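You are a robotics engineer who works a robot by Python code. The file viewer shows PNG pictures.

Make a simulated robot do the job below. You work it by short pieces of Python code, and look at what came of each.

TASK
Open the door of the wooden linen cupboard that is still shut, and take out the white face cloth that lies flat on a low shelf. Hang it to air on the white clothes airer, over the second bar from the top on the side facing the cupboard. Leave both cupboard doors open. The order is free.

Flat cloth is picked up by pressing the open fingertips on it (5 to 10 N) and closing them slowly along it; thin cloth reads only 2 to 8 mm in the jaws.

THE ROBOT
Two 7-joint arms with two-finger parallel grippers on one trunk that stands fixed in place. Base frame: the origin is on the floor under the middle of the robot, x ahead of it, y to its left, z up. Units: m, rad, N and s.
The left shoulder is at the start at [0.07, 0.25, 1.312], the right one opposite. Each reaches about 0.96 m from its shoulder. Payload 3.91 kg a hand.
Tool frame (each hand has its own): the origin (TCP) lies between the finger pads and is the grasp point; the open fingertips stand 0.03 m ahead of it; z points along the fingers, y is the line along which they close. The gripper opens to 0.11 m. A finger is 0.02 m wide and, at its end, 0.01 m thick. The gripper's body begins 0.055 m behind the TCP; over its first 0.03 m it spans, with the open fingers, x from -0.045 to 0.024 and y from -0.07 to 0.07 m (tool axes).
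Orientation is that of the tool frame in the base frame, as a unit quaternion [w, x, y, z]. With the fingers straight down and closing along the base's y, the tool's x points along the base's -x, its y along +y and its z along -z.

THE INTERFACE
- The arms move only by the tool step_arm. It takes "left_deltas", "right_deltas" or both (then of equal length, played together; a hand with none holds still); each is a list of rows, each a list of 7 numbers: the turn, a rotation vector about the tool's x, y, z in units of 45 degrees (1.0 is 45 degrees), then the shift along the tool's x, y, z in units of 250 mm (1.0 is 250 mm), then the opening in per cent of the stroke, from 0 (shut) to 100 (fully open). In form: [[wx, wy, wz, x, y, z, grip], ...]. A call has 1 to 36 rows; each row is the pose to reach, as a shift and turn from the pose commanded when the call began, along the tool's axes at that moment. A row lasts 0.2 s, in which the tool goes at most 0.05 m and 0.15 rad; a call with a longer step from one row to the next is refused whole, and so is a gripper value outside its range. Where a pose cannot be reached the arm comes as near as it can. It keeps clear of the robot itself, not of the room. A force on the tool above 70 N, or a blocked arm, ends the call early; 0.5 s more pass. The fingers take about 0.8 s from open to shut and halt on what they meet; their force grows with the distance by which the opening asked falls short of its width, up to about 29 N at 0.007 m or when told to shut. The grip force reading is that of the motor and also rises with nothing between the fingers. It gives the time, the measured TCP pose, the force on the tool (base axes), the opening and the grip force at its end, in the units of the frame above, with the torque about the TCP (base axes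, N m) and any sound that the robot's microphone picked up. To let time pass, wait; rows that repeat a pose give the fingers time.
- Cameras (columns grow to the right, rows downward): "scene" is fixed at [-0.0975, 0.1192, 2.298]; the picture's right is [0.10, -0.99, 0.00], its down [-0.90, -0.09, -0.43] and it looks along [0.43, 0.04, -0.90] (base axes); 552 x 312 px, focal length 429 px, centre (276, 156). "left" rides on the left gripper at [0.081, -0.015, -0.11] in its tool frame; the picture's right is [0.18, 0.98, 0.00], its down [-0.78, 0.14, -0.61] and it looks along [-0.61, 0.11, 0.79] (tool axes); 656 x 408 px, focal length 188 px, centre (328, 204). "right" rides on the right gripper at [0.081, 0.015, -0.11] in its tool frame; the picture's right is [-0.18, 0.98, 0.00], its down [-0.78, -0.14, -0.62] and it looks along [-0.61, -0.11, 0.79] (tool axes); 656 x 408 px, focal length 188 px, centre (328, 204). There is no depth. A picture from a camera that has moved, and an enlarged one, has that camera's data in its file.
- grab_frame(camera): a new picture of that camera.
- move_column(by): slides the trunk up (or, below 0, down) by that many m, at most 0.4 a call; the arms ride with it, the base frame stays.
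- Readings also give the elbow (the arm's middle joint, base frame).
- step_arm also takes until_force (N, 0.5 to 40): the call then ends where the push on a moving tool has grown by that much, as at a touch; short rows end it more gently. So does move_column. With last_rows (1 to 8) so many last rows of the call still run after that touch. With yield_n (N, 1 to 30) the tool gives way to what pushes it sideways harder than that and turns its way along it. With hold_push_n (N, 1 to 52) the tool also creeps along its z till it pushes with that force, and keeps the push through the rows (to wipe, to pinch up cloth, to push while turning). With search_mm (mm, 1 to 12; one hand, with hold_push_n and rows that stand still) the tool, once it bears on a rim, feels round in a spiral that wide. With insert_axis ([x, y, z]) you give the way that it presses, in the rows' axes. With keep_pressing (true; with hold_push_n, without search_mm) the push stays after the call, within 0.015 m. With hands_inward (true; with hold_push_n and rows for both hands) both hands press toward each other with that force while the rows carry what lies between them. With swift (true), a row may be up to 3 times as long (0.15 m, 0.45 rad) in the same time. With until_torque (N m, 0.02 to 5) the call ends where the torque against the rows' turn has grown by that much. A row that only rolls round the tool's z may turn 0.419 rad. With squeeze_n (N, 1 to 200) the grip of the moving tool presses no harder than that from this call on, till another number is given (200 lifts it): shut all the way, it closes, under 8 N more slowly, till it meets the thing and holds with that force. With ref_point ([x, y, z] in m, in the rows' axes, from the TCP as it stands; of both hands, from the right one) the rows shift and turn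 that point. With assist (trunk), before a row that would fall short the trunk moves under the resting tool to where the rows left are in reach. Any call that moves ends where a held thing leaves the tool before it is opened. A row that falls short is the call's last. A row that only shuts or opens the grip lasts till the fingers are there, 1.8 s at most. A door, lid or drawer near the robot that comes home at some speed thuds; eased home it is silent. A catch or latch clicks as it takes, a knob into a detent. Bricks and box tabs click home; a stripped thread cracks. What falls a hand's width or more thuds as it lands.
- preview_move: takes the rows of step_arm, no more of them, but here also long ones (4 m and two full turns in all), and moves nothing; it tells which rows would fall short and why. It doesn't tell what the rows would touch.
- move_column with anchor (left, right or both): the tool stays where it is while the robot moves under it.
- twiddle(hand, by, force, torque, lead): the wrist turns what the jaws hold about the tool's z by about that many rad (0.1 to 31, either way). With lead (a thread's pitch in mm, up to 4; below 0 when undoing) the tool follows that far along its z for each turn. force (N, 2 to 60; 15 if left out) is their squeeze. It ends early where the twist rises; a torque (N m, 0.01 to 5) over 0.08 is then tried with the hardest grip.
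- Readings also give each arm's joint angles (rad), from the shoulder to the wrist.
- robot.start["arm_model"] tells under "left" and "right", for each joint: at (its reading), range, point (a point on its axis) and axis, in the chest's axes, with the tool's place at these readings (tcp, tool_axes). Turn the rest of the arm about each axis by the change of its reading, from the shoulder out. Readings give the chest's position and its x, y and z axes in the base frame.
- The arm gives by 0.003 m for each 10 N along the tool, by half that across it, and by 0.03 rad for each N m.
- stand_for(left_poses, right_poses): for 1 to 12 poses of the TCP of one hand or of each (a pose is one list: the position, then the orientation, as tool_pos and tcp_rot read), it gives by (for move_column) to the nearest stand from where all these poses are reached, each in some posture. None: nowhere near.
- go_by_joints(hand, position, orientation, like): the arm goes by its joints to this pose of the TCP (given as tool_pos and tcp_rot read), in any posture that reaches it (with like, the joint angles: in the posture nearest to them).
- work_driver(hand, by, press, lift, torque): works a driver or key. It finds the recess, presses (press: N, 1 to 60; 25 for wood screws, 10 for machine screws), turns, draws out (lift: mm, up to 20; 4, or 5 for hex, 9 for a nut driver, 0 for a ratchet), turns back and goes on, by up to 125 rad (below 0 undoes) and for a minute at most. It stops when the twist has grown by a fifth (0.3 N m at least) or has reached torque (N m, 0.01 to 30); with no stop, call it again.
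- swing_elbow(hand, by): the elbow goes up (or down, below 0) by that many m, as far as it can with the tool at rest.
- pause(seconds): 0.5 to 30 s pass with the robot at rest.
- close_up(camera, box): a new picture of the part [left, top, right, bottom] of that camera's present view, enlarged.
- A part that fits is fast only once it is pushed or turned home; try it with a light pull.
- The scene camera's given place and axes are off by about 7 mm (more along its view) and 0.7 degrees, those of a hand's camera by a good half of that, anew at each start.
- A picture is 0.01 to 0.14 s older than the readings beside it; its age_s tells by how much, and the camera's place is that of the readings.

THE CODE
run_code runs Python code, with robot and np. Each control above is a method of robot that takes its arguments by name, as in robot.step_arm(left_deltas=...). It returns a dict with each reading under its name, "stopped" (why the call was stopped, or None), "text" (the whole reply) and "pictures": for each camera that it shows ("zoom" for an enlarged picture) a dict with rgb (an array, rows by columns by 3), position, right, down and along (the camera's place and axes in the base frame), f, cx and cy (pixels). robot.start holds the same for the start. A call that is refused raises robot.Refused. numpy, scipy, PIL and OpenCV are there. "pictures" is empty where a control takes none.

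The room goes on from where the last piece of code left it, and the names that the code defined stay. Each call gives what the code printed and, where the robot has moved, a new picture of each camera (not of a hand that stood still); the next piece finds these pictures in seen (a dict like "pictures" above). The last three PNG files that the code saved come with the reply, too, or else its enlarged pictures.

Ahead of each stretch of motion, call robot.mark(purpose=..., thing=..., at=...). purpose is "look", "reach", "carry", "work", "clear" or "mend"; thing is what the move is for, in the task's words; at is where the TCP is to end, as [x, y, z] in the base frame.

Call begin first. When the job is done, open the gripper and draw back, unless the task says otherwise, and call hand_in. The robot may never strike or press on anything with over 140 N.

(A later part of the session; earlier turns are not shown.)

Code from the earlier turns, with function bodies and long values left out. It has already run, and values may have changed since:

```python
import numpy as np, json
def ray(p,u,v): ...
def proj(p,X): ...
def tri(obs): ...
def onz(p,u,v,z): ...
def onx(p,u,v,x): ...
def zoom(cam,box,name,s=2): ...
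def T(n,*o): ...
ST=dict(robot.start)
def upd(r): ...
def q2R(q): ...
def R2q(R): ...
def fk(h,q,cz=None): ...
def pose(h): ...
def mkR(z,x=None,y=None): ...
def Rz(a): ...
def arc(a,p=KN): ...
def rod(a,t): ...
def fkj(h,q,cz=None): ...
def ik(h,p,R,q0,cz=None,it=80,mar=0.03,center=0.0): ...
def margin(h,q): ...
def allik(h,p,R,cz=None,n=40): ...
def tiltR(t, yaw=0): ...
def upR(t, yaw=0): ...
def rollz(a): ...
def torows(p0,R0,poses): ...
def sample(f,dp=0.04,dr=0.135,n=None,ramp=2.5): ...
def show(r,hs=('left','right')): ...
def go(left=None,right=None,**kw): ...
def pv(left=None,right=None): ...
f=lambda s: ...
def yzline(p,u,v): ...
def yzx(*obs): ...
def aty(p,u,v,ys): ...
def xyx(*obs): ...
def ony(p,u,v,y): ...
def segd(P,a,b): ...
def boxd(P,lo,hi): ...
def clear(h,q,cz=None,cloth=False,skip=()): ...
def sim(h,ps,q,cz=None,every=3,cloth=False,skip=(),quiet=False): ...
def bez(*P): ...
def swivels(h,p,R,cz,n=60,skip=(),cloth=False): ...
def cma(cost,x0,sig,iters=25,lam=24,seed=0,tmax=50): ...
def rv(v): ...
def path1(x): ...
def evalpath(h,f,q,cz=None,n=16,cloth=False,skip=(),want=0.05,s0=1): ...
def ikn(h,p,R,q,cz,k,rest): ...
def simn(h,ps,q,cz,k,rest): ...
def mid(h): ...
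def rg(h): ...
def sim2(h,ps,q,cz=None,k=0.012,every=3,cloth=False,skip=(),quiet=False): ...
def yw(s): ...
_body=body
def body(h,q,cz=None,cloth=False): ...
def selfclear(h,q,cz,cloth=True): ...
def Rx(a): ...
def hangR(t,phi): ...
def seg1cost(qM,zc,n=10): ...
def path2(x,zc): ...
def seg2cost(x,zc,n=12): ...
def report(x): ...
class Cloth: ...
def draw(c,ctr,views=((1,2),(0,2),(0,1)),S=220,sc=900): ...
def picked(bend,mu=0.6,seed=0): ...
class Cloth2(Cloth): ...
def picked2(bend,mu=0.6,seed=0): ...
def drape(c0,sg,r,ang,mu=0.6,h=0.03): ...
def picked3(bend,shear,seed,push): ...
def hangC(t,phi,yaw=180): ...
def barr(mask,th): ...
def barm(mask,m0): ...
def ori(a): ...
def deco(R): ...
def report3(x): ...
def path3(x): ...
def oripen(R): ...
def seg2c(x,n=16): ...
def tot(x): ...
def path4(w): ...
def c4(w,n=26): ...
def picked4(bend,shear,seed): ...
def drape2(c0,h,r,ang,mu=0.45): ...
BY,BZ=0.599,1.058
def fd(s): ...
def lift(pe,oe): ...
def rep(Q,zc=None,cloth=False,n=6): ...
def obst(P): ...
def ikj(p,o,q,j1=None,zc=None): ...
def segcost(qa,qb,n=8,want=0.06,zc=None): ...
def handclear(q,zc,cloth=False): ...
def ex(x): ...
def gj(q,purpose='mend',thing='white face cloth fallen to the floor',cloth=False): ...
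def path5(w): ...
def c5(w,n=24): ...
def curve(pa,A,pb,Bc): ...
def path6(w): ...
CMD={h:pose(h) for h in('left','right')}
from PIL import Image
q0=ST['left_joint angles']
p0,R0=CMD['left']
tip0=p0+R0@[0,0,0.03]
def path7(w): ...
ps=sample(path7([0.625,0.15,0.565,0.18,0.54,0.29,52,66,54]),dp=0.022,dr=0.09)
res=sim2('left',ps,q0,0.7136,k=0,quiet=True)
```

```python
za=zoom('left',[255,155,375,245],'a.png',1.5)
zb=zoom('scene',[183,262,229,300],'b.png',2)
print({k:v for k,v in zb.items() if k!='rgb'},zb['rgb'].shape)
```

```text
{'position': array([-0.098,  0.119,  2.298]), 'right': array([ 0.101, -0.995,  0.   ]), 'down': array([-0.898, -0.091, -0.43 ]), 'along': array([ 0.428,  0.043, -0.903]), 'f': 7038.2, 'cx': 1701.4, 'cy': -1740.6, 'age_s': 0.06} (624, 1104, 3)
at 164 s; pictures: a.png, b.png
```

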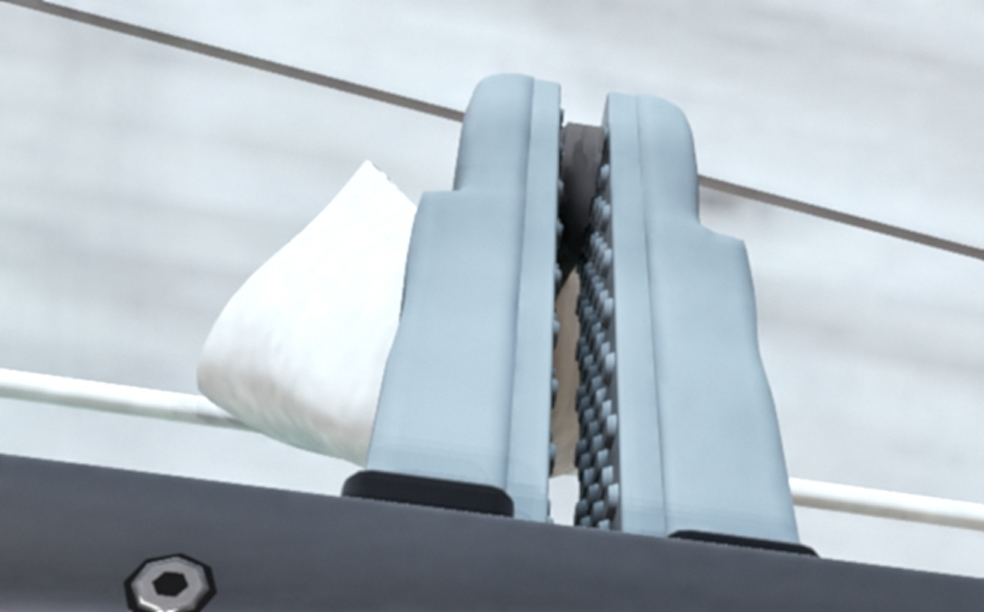

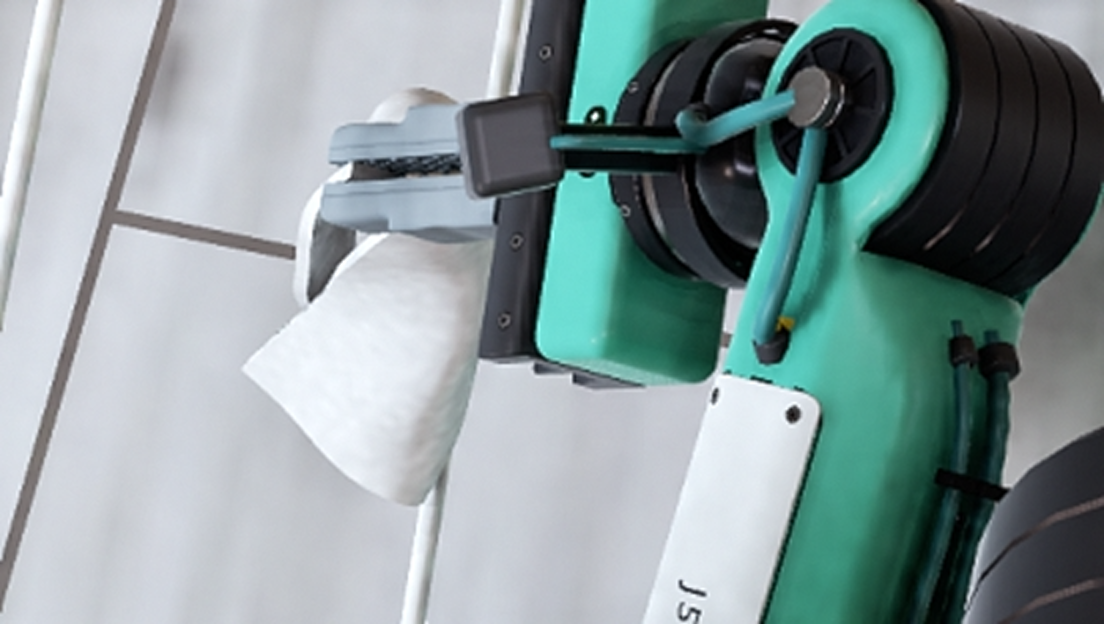

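```python
r=robot.grab_frame(camera='right');pr=r['pictures']['right'];Image.fromarray(pr['rgb']).resize((1312,816)).save('a.png')
print(pr['position'],pr['along'])
print(proj(pr,[0.25,0.54,0.2]))
```

```text
[ 0.436 -0.597  0.606] [-0.13   0.162 -0.978]
[ 288.116 -122.073]
at 164 s; pictures: a.png
```

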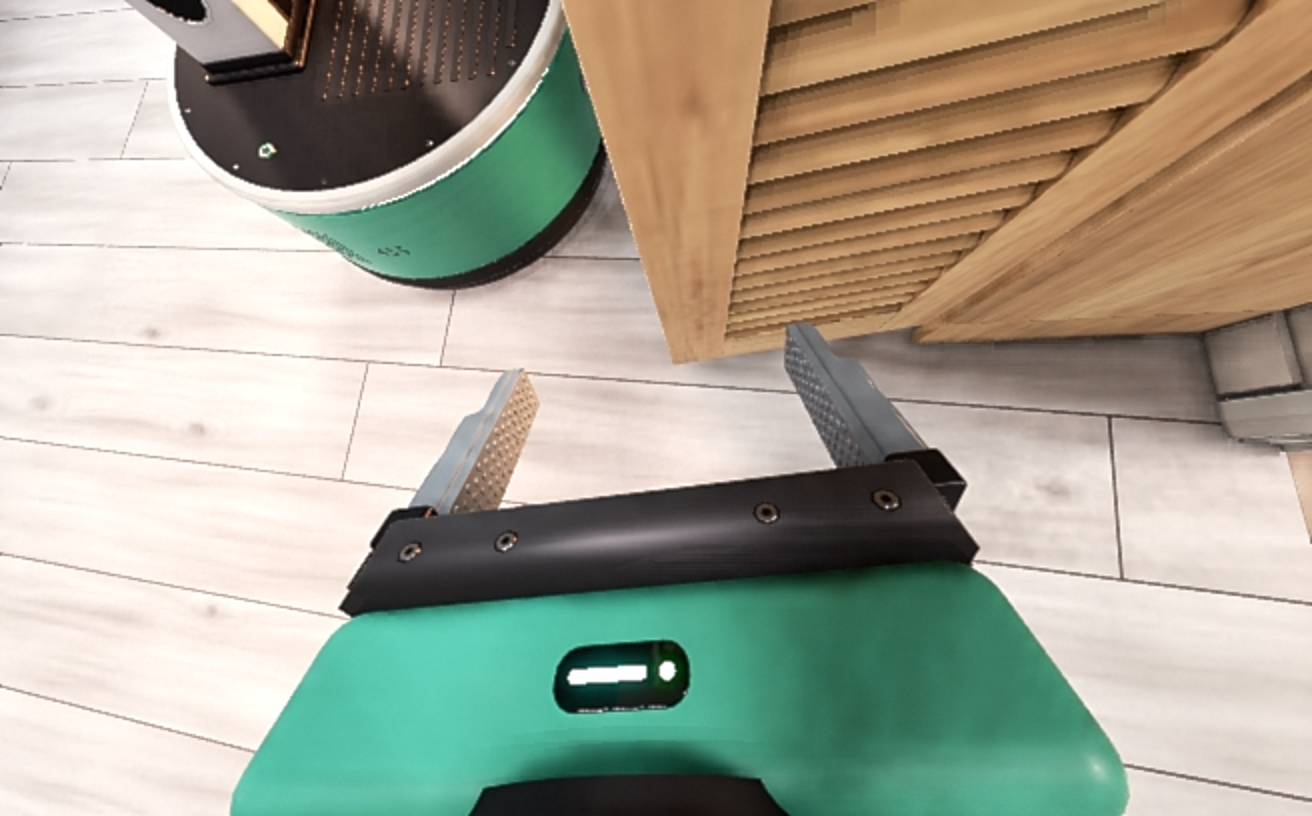

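```python
q=ST['left_joint angles']
print([clear('left',q,0.7138+d) for d in np.arange(0,0.41,0.05)])
robot.mark(purpose='mend',thing='white face cloth',at=[0.25,0.514,0.706])
r=upd(robot.move_column(by=0.4));show(r,['left']);CMD={h:pose(h) for h in('left','right')}
za=zoom('left',[255,155,375,245],'a.png',1.5)
c=proj(seen['scene'],[0.24,0.54,0.62]);print(c)
zb=zoom('scene',[int(c[0])-35,int(c[1])-22,int(c[0])+35,int(c[1])+22],'b.png',2)
```

```text
[(0.087, 'finger', 'bars'), (0.068, 'finger', 'bars'), (0.077, 'finger', 'bars'), (0.092, 'wrist', 'ldoor'), (0.092, 'wrist', 'ldoor'), (0.092, 'wrist', 'ldoor'), (0.092, 'wrist', 'ldoor'), (0.092, 'wrist', 'ldoor'), (0.092, 'wrist', 'ldoor')]
t 169.2 stopped None
left tool_pos=[0.2502, 0.514, 0.7048] tcp_rot=[-0.321, 0.629, 0.631, 0.323] force=[0.5, 0.1, 0.5] wrist_torque=[0.02, -0.01, 0.0] grip_width=0.0044 finger_force=3.2 joint angles=[-0.592, 0.415, 0.131, 2.26, -0.531, -1.758, -1.541] elbow=[-0.1161, 0.4096, 0.7981]
chest [0.0002, -0.0007, 1.1163] [-0.55, 0.39]
[]
[177.728 253.066]
at 170 s; pictures: scene, right, left, a.png, b.png
```

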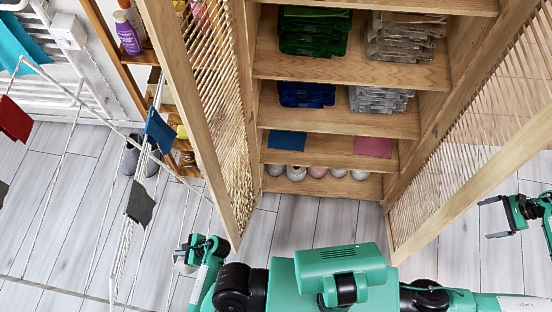

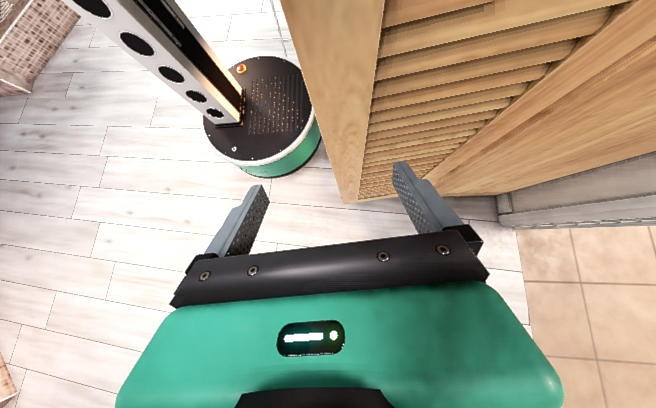

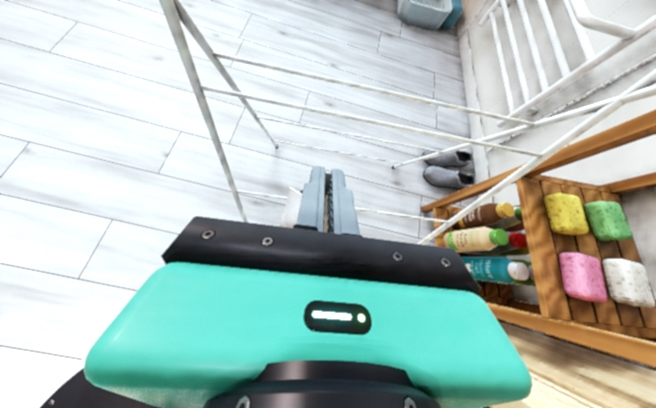

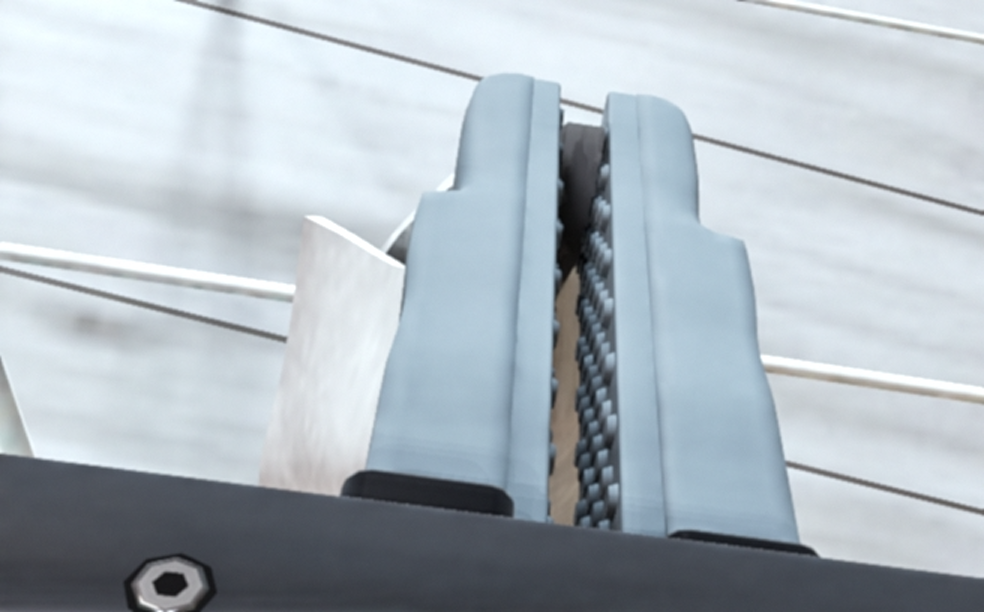

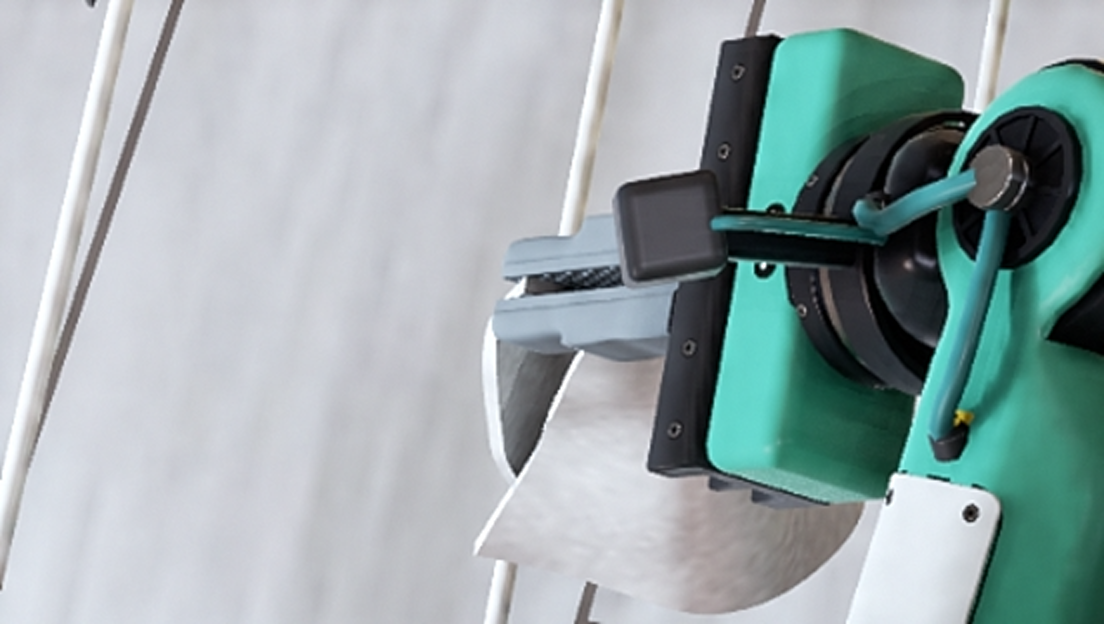

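```python
import time,os,shutil
print(os.cpu_count(), [shutil.which(c) for c in('gcc','cc','clang')])
```

```text
2 [None, None, None]
at 170 s; pictures: none, as the robot has not moved
```

```python
import scipy.sparse as sp
from scipy.spatial import cKDTree
from PIL import ImageDraw
class C3:
    def __init__(s,N=15,L=0.176,c=0.015,mu=0.3,shear=0.3):
        s.N=N;h=L/(N-1);s.h=h;s.mu=mu;I=np.arange(N*N).reshape(N,N)
        s.uv=np.array([(i*h,j*h) for i in range(N) for j in range(N)])
        w=np.ones(N);w[[0,-1]]=.6;s.m=np.outer(w,w).ravel()*h*h
        E=[(I[i,j],I[i+1,j]) for i in range(N-1) for j in range(N)]+[(I[i,j],I[i,j+1]) for i in range(N) for j in range(N-1)];ns=len(E);Tt=[]
        for i in range(N-1):
            for j in range(N-1):
                a,b,c_,d=I[i,j],I[i+1,j],I[i+1,j+1],I[i,j+1]
                if (i+j)%2==0:E.append((a,c_));Tt+=[(a,b,c_),(a,c_,d)]
                else:E.append((b,d));Tt+=[(a,b,d),(b,c_,d)]
        s.E=np.array(E);s.T=np.array(Tt);n=len(E)
        s.D=sp.csr_matrix((np.r_[np.ones(n),-np.ones(n)],(np.r_[np.arange(n),np.arange(n)],np.r_[s.E[:,1],s.E[:,0]])),shape=(n,N*N));s.Dt=s.D.T.tocsr()
        s.l0=np.linalg.norm(s.D@s.uv,axis=1);s.k=np.r_[np.full(ns,350.),np.full(n-ns,350.*shear)]
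        d1=sp.diags([-1,1],[0,1],shape=(N-1,N),dtype=float);d2=sp.diags([1,-2,1],[0,1,2],shape=(N-2,N),dtype=float);Id=sp.eye(N)
        A=sp.vstack([sp.kron(d2,Id),sp.kron(Id,d2),np.sqrt(2)*sp.kron(d1,d1)]);s.Q=(A.T@A).tocsr()*9.81*c**3/h**2
        s.pin=np.where(s.uv.sum(1)<0.027)[0]
        s.loc=np.c_[0.004-s.uv[:,0],0*s.uv[:,0],0.012+s.uv[:,1]]   # tool frame when flat
        nt=len(Tt);s.S=sp.vstack([sp.eye(N*N),sp.csr_matrix((np.full(3*nt,1/3),(np.repeat(np.arange(nt),3),s.T.ravel())))]).tocsr();s.St=s.S.T.tocsr();s.suv=s.S@s.uv
        s.dt=2.2e-4;s.bar=np.array([BY,BZ]);s.rb=0.0055;s.held=True;s.hand=True
    def init(s,p,R,cone=-1):
        r=np.linalg.norm(s.uv,axis=1);th=np.arctan2(s.uv[:,1],s.uv[:,0])-np.pi/4
        sa=0.3;a=th/sa;d=np.array([-1,0,1])/2**.5;e=np.array([1,0,1])/2**.5;y=np.array([0,1.,0])
        X=r[:,None]*(np.sqrt(1-sa*sa)*d+sa*(np.sin(a)[:,None]*e-cone*np.cos(a)[:,None]*y))+[0.004,0,0.012]
        w=np.clip((r-0.02)/0.05,0,1)[:,None];X=w*X+(1-w)*s.loc
        s.x=p+X@R.T;s.v=0*s.x;s.p,s.R=np.array(p),R
    def run(s,p,R,T,drag=2.0):
        n=int(T/s.dt);a=s.x[s.pin].copy();b=np.array(p)+s.loc[s.pin]@R.T;m=s.m[:,None];x,v=s.x,s.v;dt=s.dt
        for k in range(n):
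            if k%25==0:
                P=s.S@x;pr=cKDTree(P).query_pairs(0.011,output_type='ndarray');pr=pr[np.linalg.norm(s.suv[pr[:,0]]-s.suv[pr[:,1]],axis=1)>0.016]
                G=None
                if len(pr):G=s.S[pr[:,1]]-s.S[pr[:,0]];Gt=G.T.tocsr()
                mid=(x[s.E[:,0],1:]+x[s.E[:,1],1:])/2;ne=np.where(np.linalg.norm(mid-s.bar,axis=1)<0.019)[0];e0,e1=s.E[ne,0],s.E[ne,1]
            d=s.D@x;l=np.sqrt((d*d).sum(1));u=d/l[:,None];dv=((s.D@v)*u).sum(1)
            F=-(s.Dt@(u*(s.k*(l-s.l0+6e-5*dv))[:,None]))-s.Q@(x+0.006*v)
            if G is not None:
                g=G@x;gl=np.sqrt((g*g).sum(1))+1e-9;F+=Gt@(g*(np.maximum(0,0.008-gl)*6/gl)[:,None])
            if len(ne):
                A=x[e0,1:]-s.bar;Bv=x[e1,1:]-x[e0,1:];t=np.clip(-(A*Bv).sum(1)/((Bv*Bv).sum(1)+1e-12),0,1);q=A+t[:,None]*Bv;ql=np.sqrt((q*q).sum(1))+1e-9
                fn=np.maximum(0,s.rb-ql)*40;nn=np.c_[0*ql,q/ql[:,None]];vv=v[e0]*(1-t[:,None])+v[e1]*t[:,None];vn=(vv*nn).sum(1);vt=vv-vn[:,None]*nn;vl=np.sqrt((vt*vt).sum(1))+1e-9
                f=nn*(fn*(1-np.clip(vn*5,-1,1)))[:,None]-vt*np.minimum(s.mu*fn/vl,0.15)[:,None]
                np.add.at(F,e0,f*(1-t[:,None]));np.add.at(F,e1,f*t[:,None])
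            v+=dt*(F/m-drag*v);v[:,2]-=9.81*dt;x+=dt*v
            if s.held:x[s.pin]=a+(b-a)*(k+1)/n;v[s.pin]=(b-a)/T
        s.p,s.R=np.array(p),R
    def share(s):return float(s.m[s.x[:,1]>BY].sum()/s.m.sum())
def draw3(states,name,ctr=None,sc=650):
    W=220;im=Image.new('RGB',(W*len(states),3*W),'white');dr=ImageDraw.Draw(im)
    for i,(x,Tt) in enumerate(states):
        c=(x.min(0)+x.max(0))/2 if ctr is None else np.array(ctr)
        for j,(ax,sg,dp) in enumerate((((1,2),(-1,-1),(0,-1)),((0,2),(1,-1),(1,-1)),((1,0),(-1,-1),(2,1)))):
            U=np.c_[(x[:,ax[0]]-c[ax[0]])*sg[0]*sc+W*(i+.5),(x[:,ax[1]]-c[ax[1]])*sg[1]*sc+W*(j+.5)]
            nrm=np.cross(x[Tt[:,1]]-x[Tt[:,0]],x[Tt[:,2]]-x[Tt[:,0]]);nrm/=np.linalg.norm(nrm,axis=1)[:,None];f=nrm[:,dp[0]]*dp[1]
            for t in np.argsort(x[Tt][:,:,dp[0]].mean(1)*dp[1]):
                g=int(110+140*abs(f[t]));dr.polygon([tuple(u) for u in U[Tt[t]]],fill=(g,g//2,g//2) if f[t]>0 else (g//2,g//2,g))
            if j==0:
                u=(-(BY-c[1])*sc+W*(i+.5),-(BZ-c[2])*sc+W*.5);dr.ellipse([u[0]-3,u[1]-3,u[0]+3,u[1]+3],fill='black')
    im.save(name)
p,R=CMD['left'];S=[];t0=time.time()
for c in(0.010,0.014,0.018,0.023,0.03):
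    cl=C3(c=c);cl.init(p,R,-1);cl.run(p,R,2.0,drag=5);S.append((cl.x.copy(),cl.T));print(c,time.time()-t0,cl.x[[14,210,224]]-p)
draw3(S,'a.png')
print(tri([(za,308,217),(zb,478,550)]),p)
```

```text
0.01 3.6178627014160156 [[-0.001 -0.015 -0.159]
 [-0.048  0.009 -0.165]
 [ 0.021  0.043 -0.251]]
0.014 5.703627347946167 [[-0.041 -0.008 -0.156]
 [-0.062 -0.024 -0.16 ]
 [ 0.033  0.042 -0.25 ]]
0.018 7.430973529815674 [[-0.073  0.025 -0.148]
 [-0.056 -0.049 -0.156]
 [ 0.036  0.042 -0.25 ]]
0.023 9.196080446243286 [[-0.081  0.082 -0.134]
 [-0.042 -0.072 -0.152]
 [ 0.03   0.041 -0.251]]
0.03 10.876887559890747 [[ 0.     0.151 -0.113]
 [ 0.    -0.095 -0.144]
 [-0.     0.043 -0.253]]
(array([0.196, 0.586, 0.502]), [0.005712885984422605, 0.005712885984422418]) [0.25  0.514 0.705]
at 170 s; pictures: a.png
```

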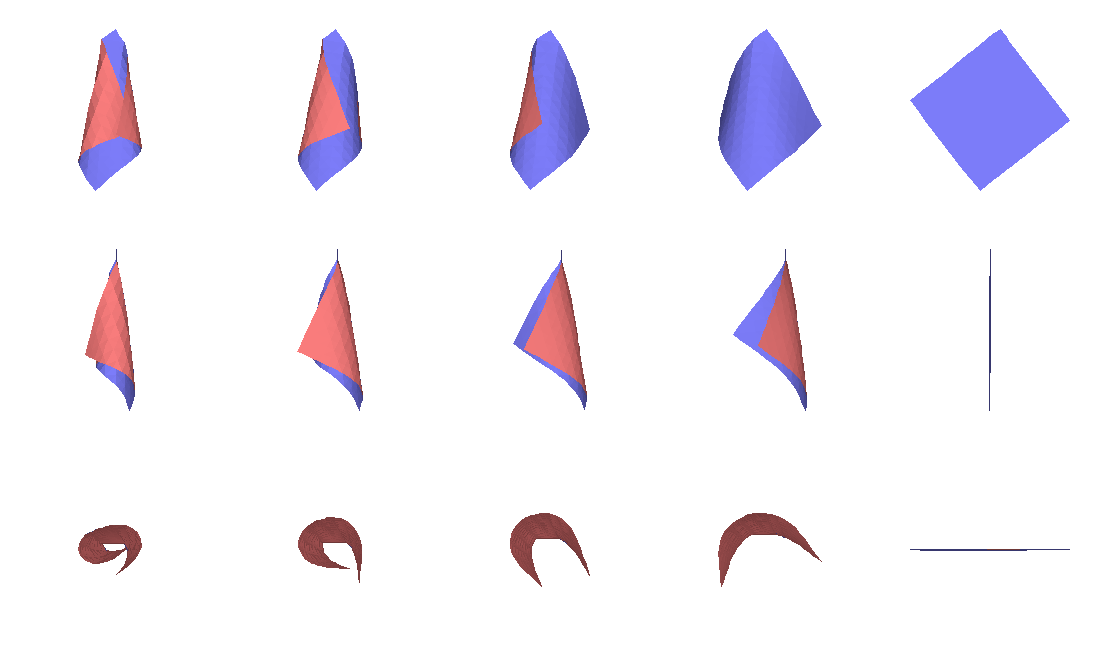

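```python
from scipy.interpolate import PchipInterpolator as PC
def drapef(Wp,yaw=0):
    Wp=np.array(Wp,float);d=np.r_[0,np.cumsum(np.linalg.norm(np.diff(Wp[:,:3],axis=0),axis=1)+0.001*np.abs(np.diff(Wp[:,3:],axis=0)).sum(1))];F=PC(d/d[-1],Wp)
    def f(s):
        w=F(s);R=hangC(w[3],w[4],yaw);return np.array([w[0],BY+w[1],BZ+w[2]])-0.03*R[:,2],R,0
    return f
def trial(Wp,yaw=0,c=0.013,mu=0.3,cone=-1,nshow=5,rel=True,dp=0.018):
    ps=sample(drapef(Wp,yaw),dp=dp,dr=0.1);cl=C3(c=c,mu=mu);S=[]
    p,R,_=ps[0];R1=hangC(Wp[0][3],0,yaw);p1=p+0.03*(R[:,2]-R1[:,2])+[0,0,0.1];cl.init(p1,R1,cone);cl.run(p1,R1,0.6,drag=8);cl.run(p+[0,0,0.1],R,0.5,drag=5);cl.run(p,R,0.6,drag=5)
    idx=set(np.linspace(0,len(ps)-1,nshow).astype(int))
    for i,(p,R,g) in enumerate(ps):
        cl.run(p,R,0.2)
        if i in idx:S.append((cl.x.copy(),cl.T))
    cl.run(p,R,0.4);sh=cl.share()
    if rel:cl.held=False;cl.run(p,R,1.5);S.append((cl.x.copy(),cl.T))
    print('share',round(sh,2),'after',round(cl.share(),2),'zmax',cl.x[:,2].max().round(3),'width',np.ptp(cl.x[:,0]).round(3))
    return cl,S
WA=[[0.36,-0.03,0.245,45,-45],[0.36,-0.025,0.12,45,-45],[0.36,-0.012,0.04,45,-50],[0.36,0.03,0.02,45,-60],[0.36,0.055,-0.03,45,-60],[0.36,0.045,-0.085,45,-60]]
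cl,S=trial(WA,0,nshow=6);draw3(S,'a.png',ctr=[0.36,BY,BZ+0.03],sc=600)
cl,S=trial(WA,180,nshow=6);draw3(S,'b.png',ctr=[0.36,BY,BZ+0.03],sc=600)
```

```text
share 0.53 after 0.53 zmax 1.071 width 0.14
share 0.96 after 1.0 zmax -4.047 width 0.233
at 170 s; pictures: a.png, b.png
```

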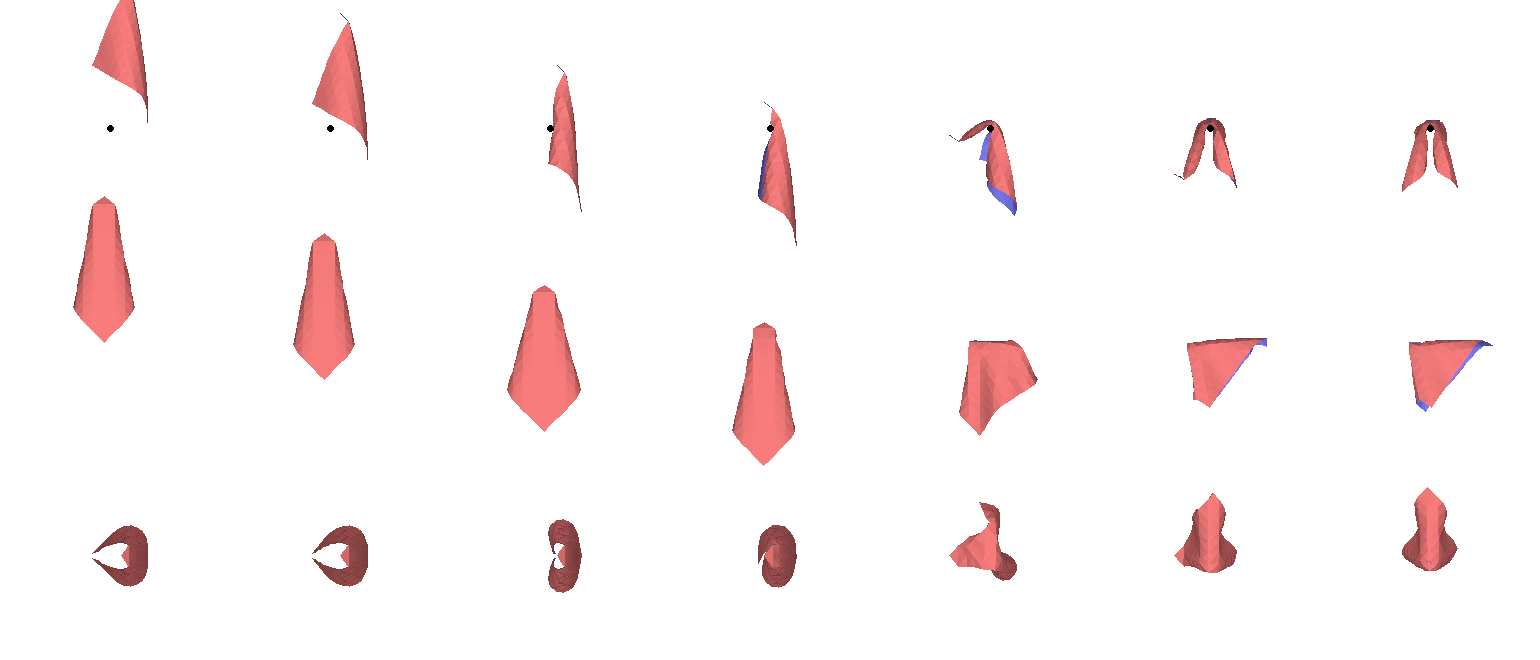

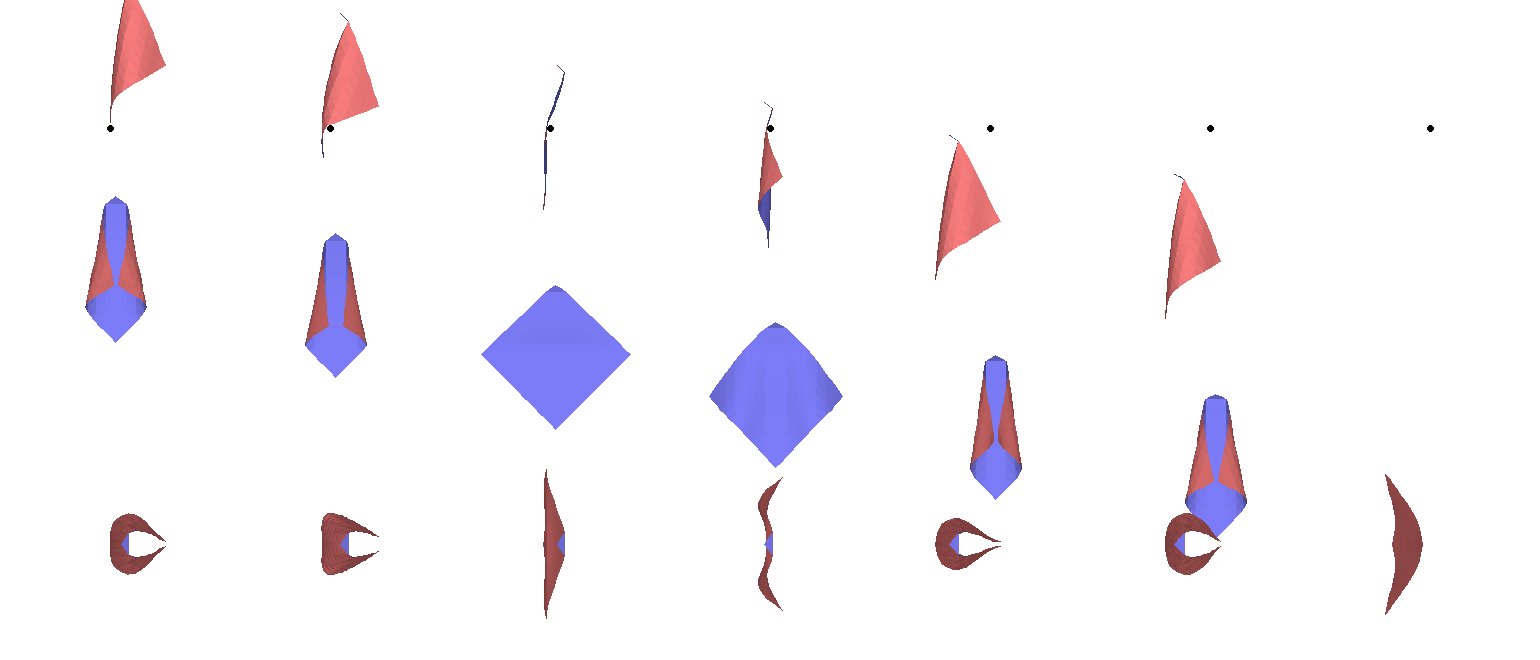

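```python
WB=[[0.36,-0.045,0.245,45,-45],[0.36,-0.035,0.17,45,-45],[0.36,-0.01,0.115,45,-45],[0.36,0.06,0.085,45,-45],[0.36,0.10,0.0,45,-45],[0.36,0.05,-0.085,45,-50]]
cl,S=trial(WB,180,nshow=6);draw3(S,'a.png',ctr=[0.36,BY,BZ+0.03],sc=600)
cl=C3(c=0.013);tip=np.array([0.3,0.2,1.3]);R=hangC(45,0,0);cl.init(tip-0.03*R[:,2],R,-1);cl.run(tip-0.03*R[:,2],R,0.8,drag=8);S=[]
for ph in list(range(10,151,10))+list(range(140,-1,-10)):
    R=hangC(45,ph,0);cl.run(tip-0.03*R[:,2],R,0.25)
    if ph%60==0 or ph==150:S.append((cl.x.copy(),cl.T))
draw3(S,'b.png',sc=600)
```

```text
share 0.53 after 0.71 zmax 1.074 width 0.124
at 170 s; pictures: a.png, b.png
```

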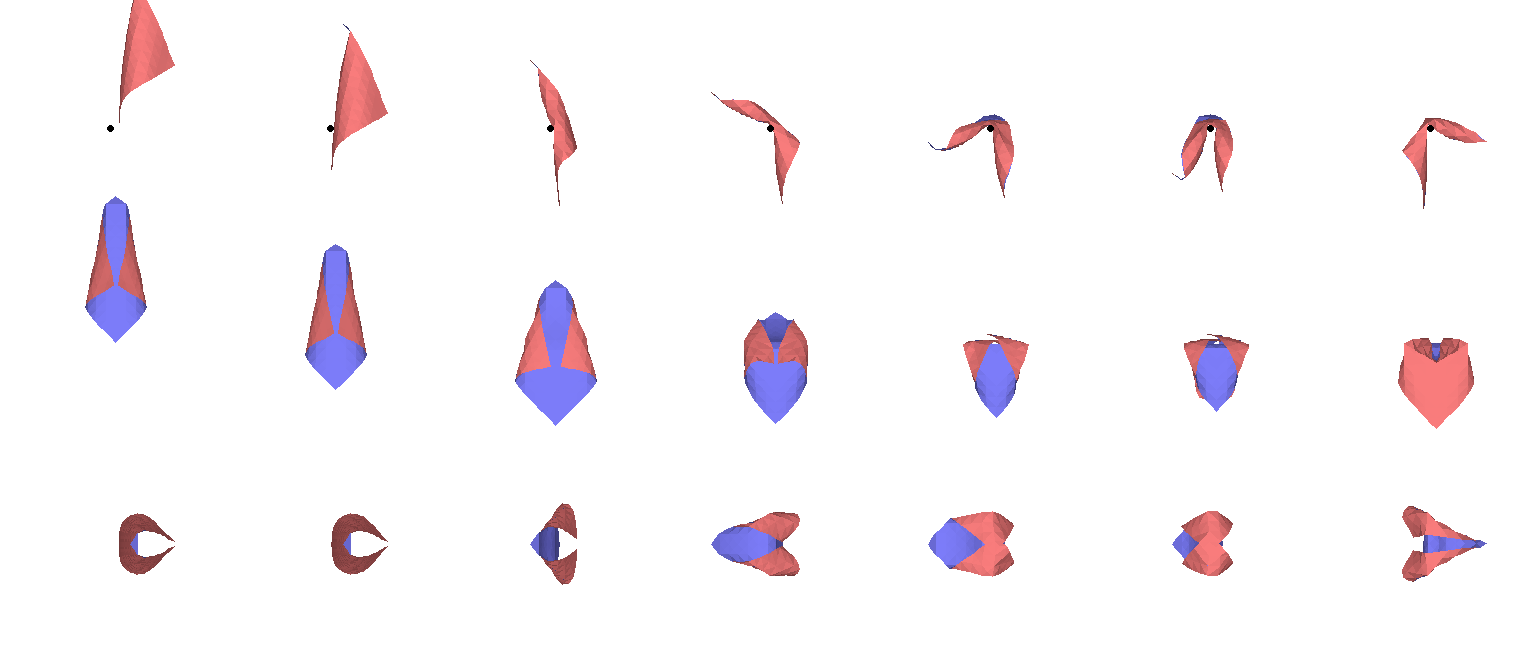

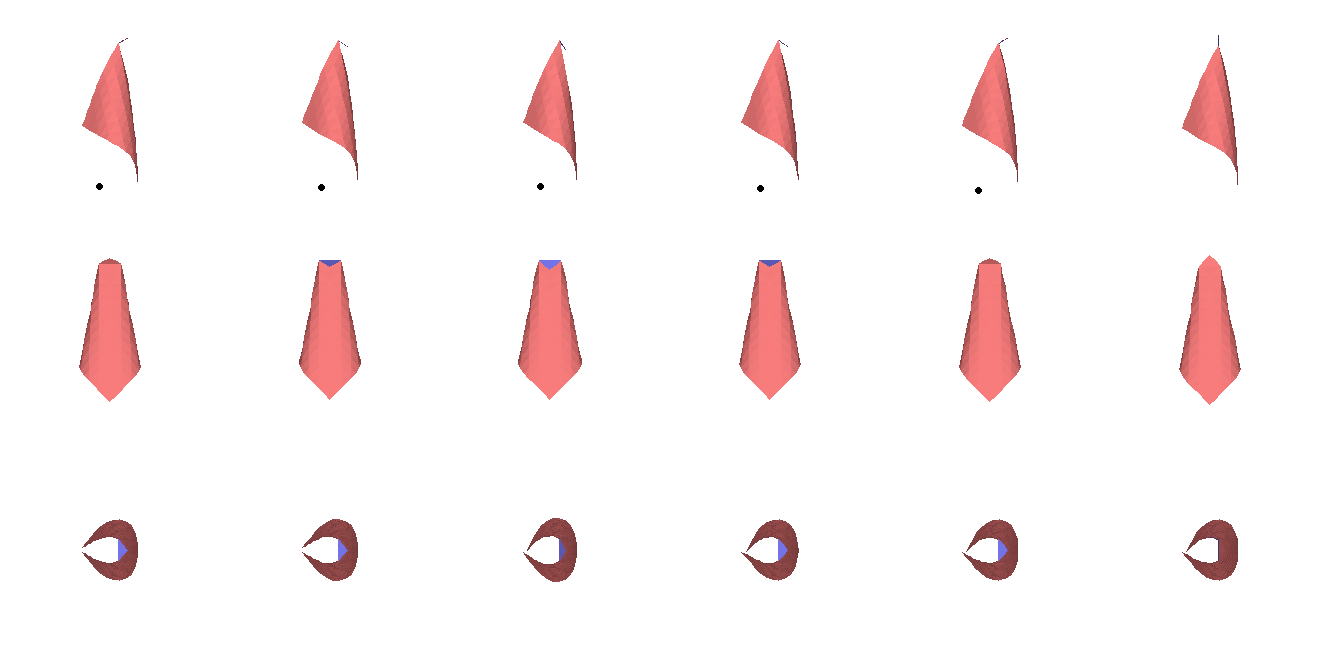

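```python
WC=[[0.33,0.025,0.255,45,-25],[0.33,0.025,0.17,45,-30],[0.33,0.035,0.11,45,-35],[0.33,0.075,0.07,45,-40],[0.33,0.095,0.0,45,-45],[0.33,0.05,-0.082,45,-50]]
cl,S=trial(WC,0,nshow=7);draw3(S,'a.png',ctr=[0.33,BY,BZ+0.03],sc=600)
WC2=[[w[0],w[1],w[2],54,w[4]] for w in WC]
cl,S=trial(WC2,0,nshow=7,mu=0.6,c=0.012);draw3(S,'b.png',ctr=[0.33,BY,BZ+0.03],sc=600)
```

```text
share 0.47 after 0.47 zmax 1.066 width 0.248
share 0.51 after 0.5 zmax 1.078 width 0.198
at 170 s; pictures: a.png, b.png
```

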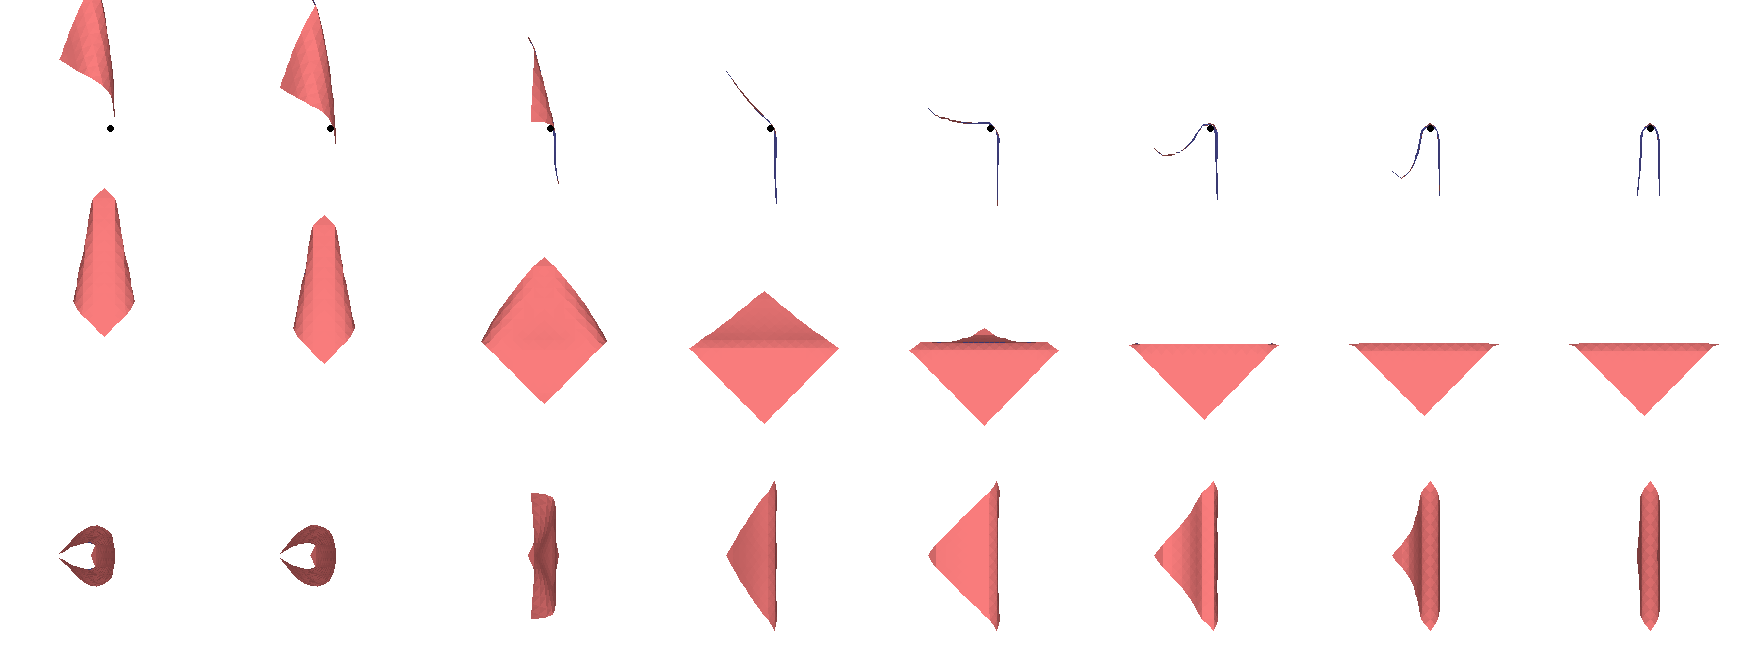

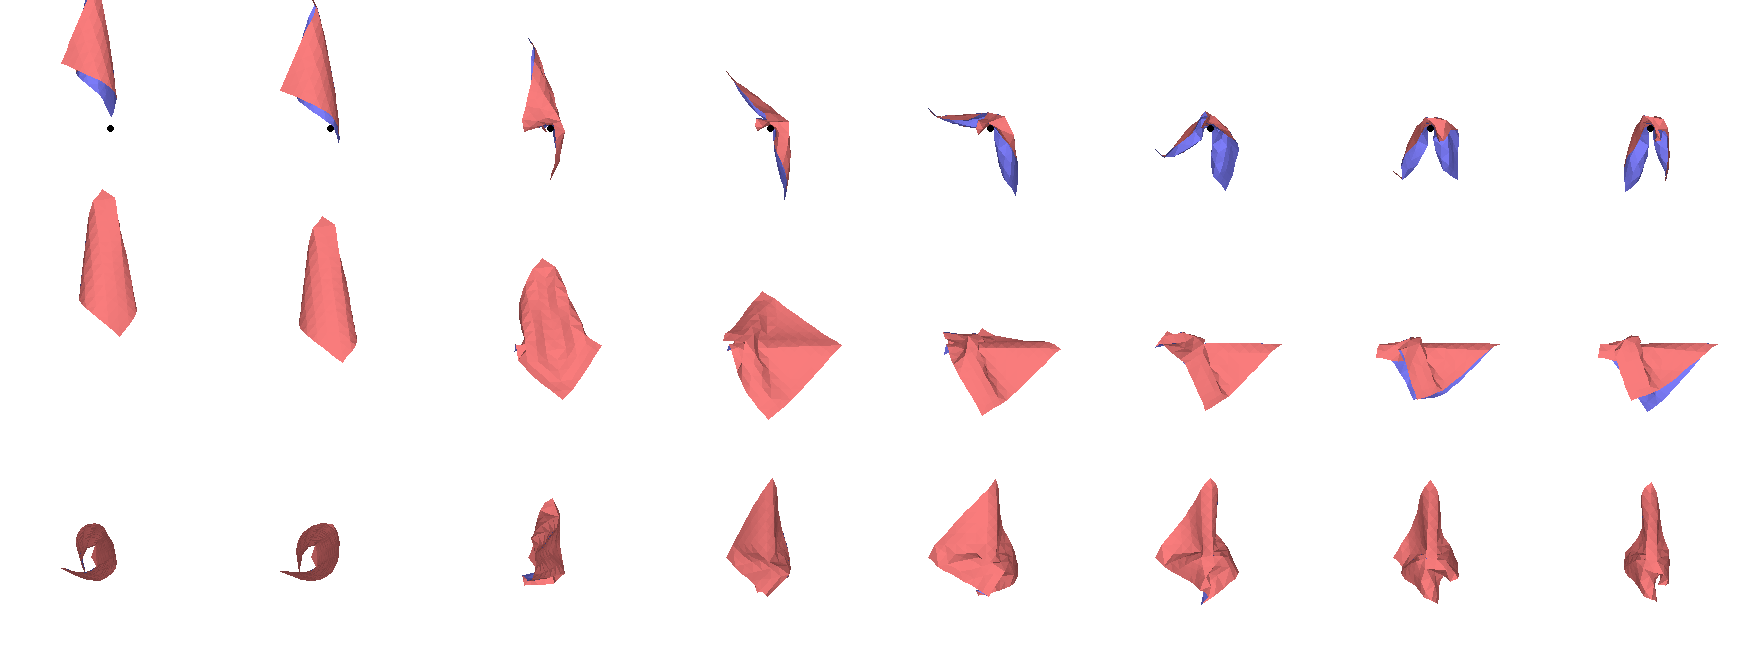

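```python
def body(h,q,cz=None,cloth=False):
    P,r,nm=_body(h,q,cz,False)
    if cloth:
        t,R,pts,J=fkj(h,q,cz);tip=t+0.025*R[:,2]
        P=np.vstack([P]+[tip-[0,0,d] for d in(0.06,0.12,0.165,0.21)]);r=np.r_[r,0.028,0.048,0.06,0.045];nm=nm+['cloth']*4
    return P,r,nm
def key(X,w,yaw=0):
    R=hangC(w[3],w[4],yaw);return np.array([X,BY+w[1],BZ+w[2]])-0.03*R[:,2],R
def best(p,R,cz,n=30,cloth=False):
    S=allik('left',np.array(p),R,cz,n);o={}
    for q,pts in S:
        c=clear('left',q,cz,cloth);b=q[5]>0
        if b not in o or c>o[b][0]:o[b]=(c,np.round(q,2),np.round(pts[3],2))
    return o
for cz in(1.5,1.38,1.25):
  for X in(0.22,0.30):
    for i in(0,4,5):
        print(cz,X,i,list(best(*key(X,WC[i]),cz).values()))
```

```text
1.5 0.22 0 [((0.076, 'finger', 'cloths'), array([ 1.37,  2.5 , -1.7 ,  2.03, -0.63,  0.87, -0.77]), array([-0.24,  0.5 ,  1.56])), ((0.076, 'finger', 'cloths'), array([ 0.3 ,  2.43, -1.61,  2.03, -2.46, -0.9 ,  1.2 ]), array([-0.02,  0.53,  1.78]))]
1.5 0.22 4 [((0.025, 'wrist', 'tubes'), array([ 2.19,  2.34, -2.4 ,  1.26,  2.38, -1.25,  2.19]), array([-0.15,  0.55,  1.33])), ((0.025, 'wrist', 'tubes'), array([-1.12,  1.69, -0.61,  1.26,  1.  ,  1.38, -1.94]), array([0.1 , 0.65, 1.5 ]))]
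1.5 0.22 5 [((0.028, 'wrist', 'tubes'), array([-0.57,  0.54,  0.86,  1.14,  1.91, -1.51,  2.26]), array([-0.1 ,  0.47,  1.21])), ((0.028, 'wrist', 'tubes'), array([-0.86,  1.31, -0.41,  1.14,  0.45,  1.16, -1.69]), array([-0.01,  0.63,  1.41]))]
1.5 0.3 0 [((0.076, 'finger', 'cloths'), array([-1.12,  0.75,  1.36,  2.  , -1.2 ,  1.18, -0.26]), array([-0.18,  0.54,  1.38])), ((0.076, 'finger', 'cloths'), array([ 2.48,  0.62,  1.82,  2.  , -1.77, -1.43,  0.9 ]), array([0.26, 0.5 , 1.75]))]
1.5 0.3 4 [((0.052, 'body', 'bars'), array([ 1.29,  1.64, -2.54,  1.24, -2.57, -1.09,  1.5 ]), array([0.04, 0.65, 1.49])), ((0.052, 'body', 'bars'), array([ 2.4 ,  2.31, -2.46,  1.24, -0.9 ,  1.23, -0.82]), array([-0.1 ,  0.56,  1.3 ]))]
1.5 0.3 5 [((0.031, 'wrist', 'bars'), array([-0.05,  1.4 , -1.28,  1.12, -2.49, -1.14,  1.44]), array([0.07, 0.64, 1.42])), ((0.031, 'wrist', 'bars'), array([ 2.61,  1.81,  2.54,  1.12,  0.4 ,  1.08, -1.57]), array([0.03, 0.64, 1.4 ]))]
1.38 0.22 0 [((0.076, 'finger', 'cloths'), array([-1.03,  0.71,  1.75,  2.01, -1.1 ,  1.58, -0.1 ]), array([-0.18,  0.53,  1.23])), ((0.076, 'finger', 'cloths'), array([ 1.44,  2.54, -1.37,  2.01,  2.46, -1.13,  2.67]), array([-0.25,  0.49,  1.43]))]
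1.38 0.22 4 [((0.025, 'wrist', 'tubes'), array([-1.1 ,  0.75,  1.06,  1.49,  2.32, -1.32,  2.44]), array([-0.18,  0.54,  1.24])), ((0.025, 'wrist', 'tubes'), array([ 2.06,  2.4 , -2.08,  1.49, -0.84,  1.34, -0.69]), array([-0.18,  0.53,  1.24]))]
1.38 0.22 5 [((0.028, 'wrist', 'tubes'), array([-1.12,  0.79,  0.78,  1.46,  2.5 , -1.18,  2.26]), array([-0.17,  0.54,  1.25])), ((0.028, 'wrist', 'tubes'), array([-0.08,  1.73, -1.51,  1.46,  0.85,  1.29, -1.89]), array([0.07, 0.65, 1.43]))]
1.38 0.3 0 [((0.076, 'finger', 'cloths'), array([ 0.56,  2.54, -1.28,  1.99,  0.23,  0.81, -1.21]), array([-0.1 ,  0.49,  1.65])), ((0.076, 'finger', 'cloths'), array([ 1.01,  2.43, -1.28,  1.99,  2.76, -0.84,  2.48]), array([-0.18,  0.53,  1.54]))]
1.38 0.3 4 [((0.052, 'body', 'bars'), array([ 1.85,  0.94,  2.2 ,  1.47,  1.5 ,  1.77, -1.96]), array([0.28, 0.58, 1.43])), ((0.052, 'body', 'bars'), array([ 1.84,  2.14, -2.2 ,  1.47,  2.63, -1.08,  2.32]), array([-0.12,  0.6 ,  1.32]))]
1.38 0.3 5 [((0.031, 'wrist', 'bars'), array([-0.59,  1.76, -0.91,  1.44,  0.9 ,  1.22, -1.81]), array([0.11, 0.65, 1.42])), ((0.031, 'wrist', 'bars'), array([ 2.65,  1.39,  2.16,  1.44, -2.27, -1.2 ,  1.35]), array([0.1 , 0.65, 1.42]))]
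1.25 0.22 0 [((0.076, 'finger', 'cloths'), array([ 2.73,  0.29,  1.35,  1.89, -2.09, -1.83,  1.22]), array([0.21, 0.38, 1.6 ])), ((0.076, 'finger', 'cloths'), array([ 1.52,  2.4 , -1.  ,  1.89, -0.73,  1.43, -0.15]), array([-0.22,  0.53,  1.27]))]
1.25 0.22 4 [((0.025, 'wrist', 'tubes'), array([-1.12,  0.74,  1.38,  1.62,  2.27, -1.48,  2.74]), array([-0.19,  0.53,  1.12])), ((0.025, 'wrist', 'tubes'), array([ 2.94,  0.95,  1.61,  1.62,  0.92,  1.52, -1.81]), array([0.11, 0.59, 1.46]))]
1.25 0.22 5 [((0.028, 'wrist', 'tubes'), array([-1.12,  0.67,  1.16,  1.67,  2.32, -1.35,  2.63]), array([-0.2 ,  0.51,  1.11])), ((0.028, 'wrist', 'tubes'), array([ 2.08,  2.49, -1.97,  1.67, -0.88,  1.39, -0.48]), array([-0.2 ,  0.51,  1.09]))]
1.25 0.3 0 [((0.076, 'finger', 'cloths'), array([ 2.81,  0.23,  1.6 ,  1.87,  1.08,  1.62, -1.72]), array([0.19, 0.36, 1.62])), ((0.076, 'finger', 'cloths'), array([ 1.17,  2.37, -0.96,  1.87,  2.57, -1.16,  2.89]), array([-0.18,  0.54,  1.37]))]
1.25 0.3 4 [((0.052, 'body', 'bars'), array([ 1.36,  2.16, -1.74,  1.6 ,  2.83, -1.09,  2.39]), array([-0.14,  0.59,  1.29])), ((0.038, 'upper', 'tubes'), array([ 2.93,  0.94,  1.81,  1.6 ,  0.91,  1.38, -1.66]), array([0.11, 0.58, 1.47]))]
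1.25 0.3 5 [((0.031, 'wrist', 'bars'), array([ 1.93,  2.26, -2.08,  1.65,  2.46, -1.14,  2.59]), array([-0.16,  0.57,  1.16])), ((0.031, 'wrist', 'bars'), array([-1.06,  0.82,  1.06,  1.65, -0.82,  1.22, -0.45]), array([-0.16,  0.55,  1.11]))]
at 170 s; pictures: none, as the robot has not moved
```

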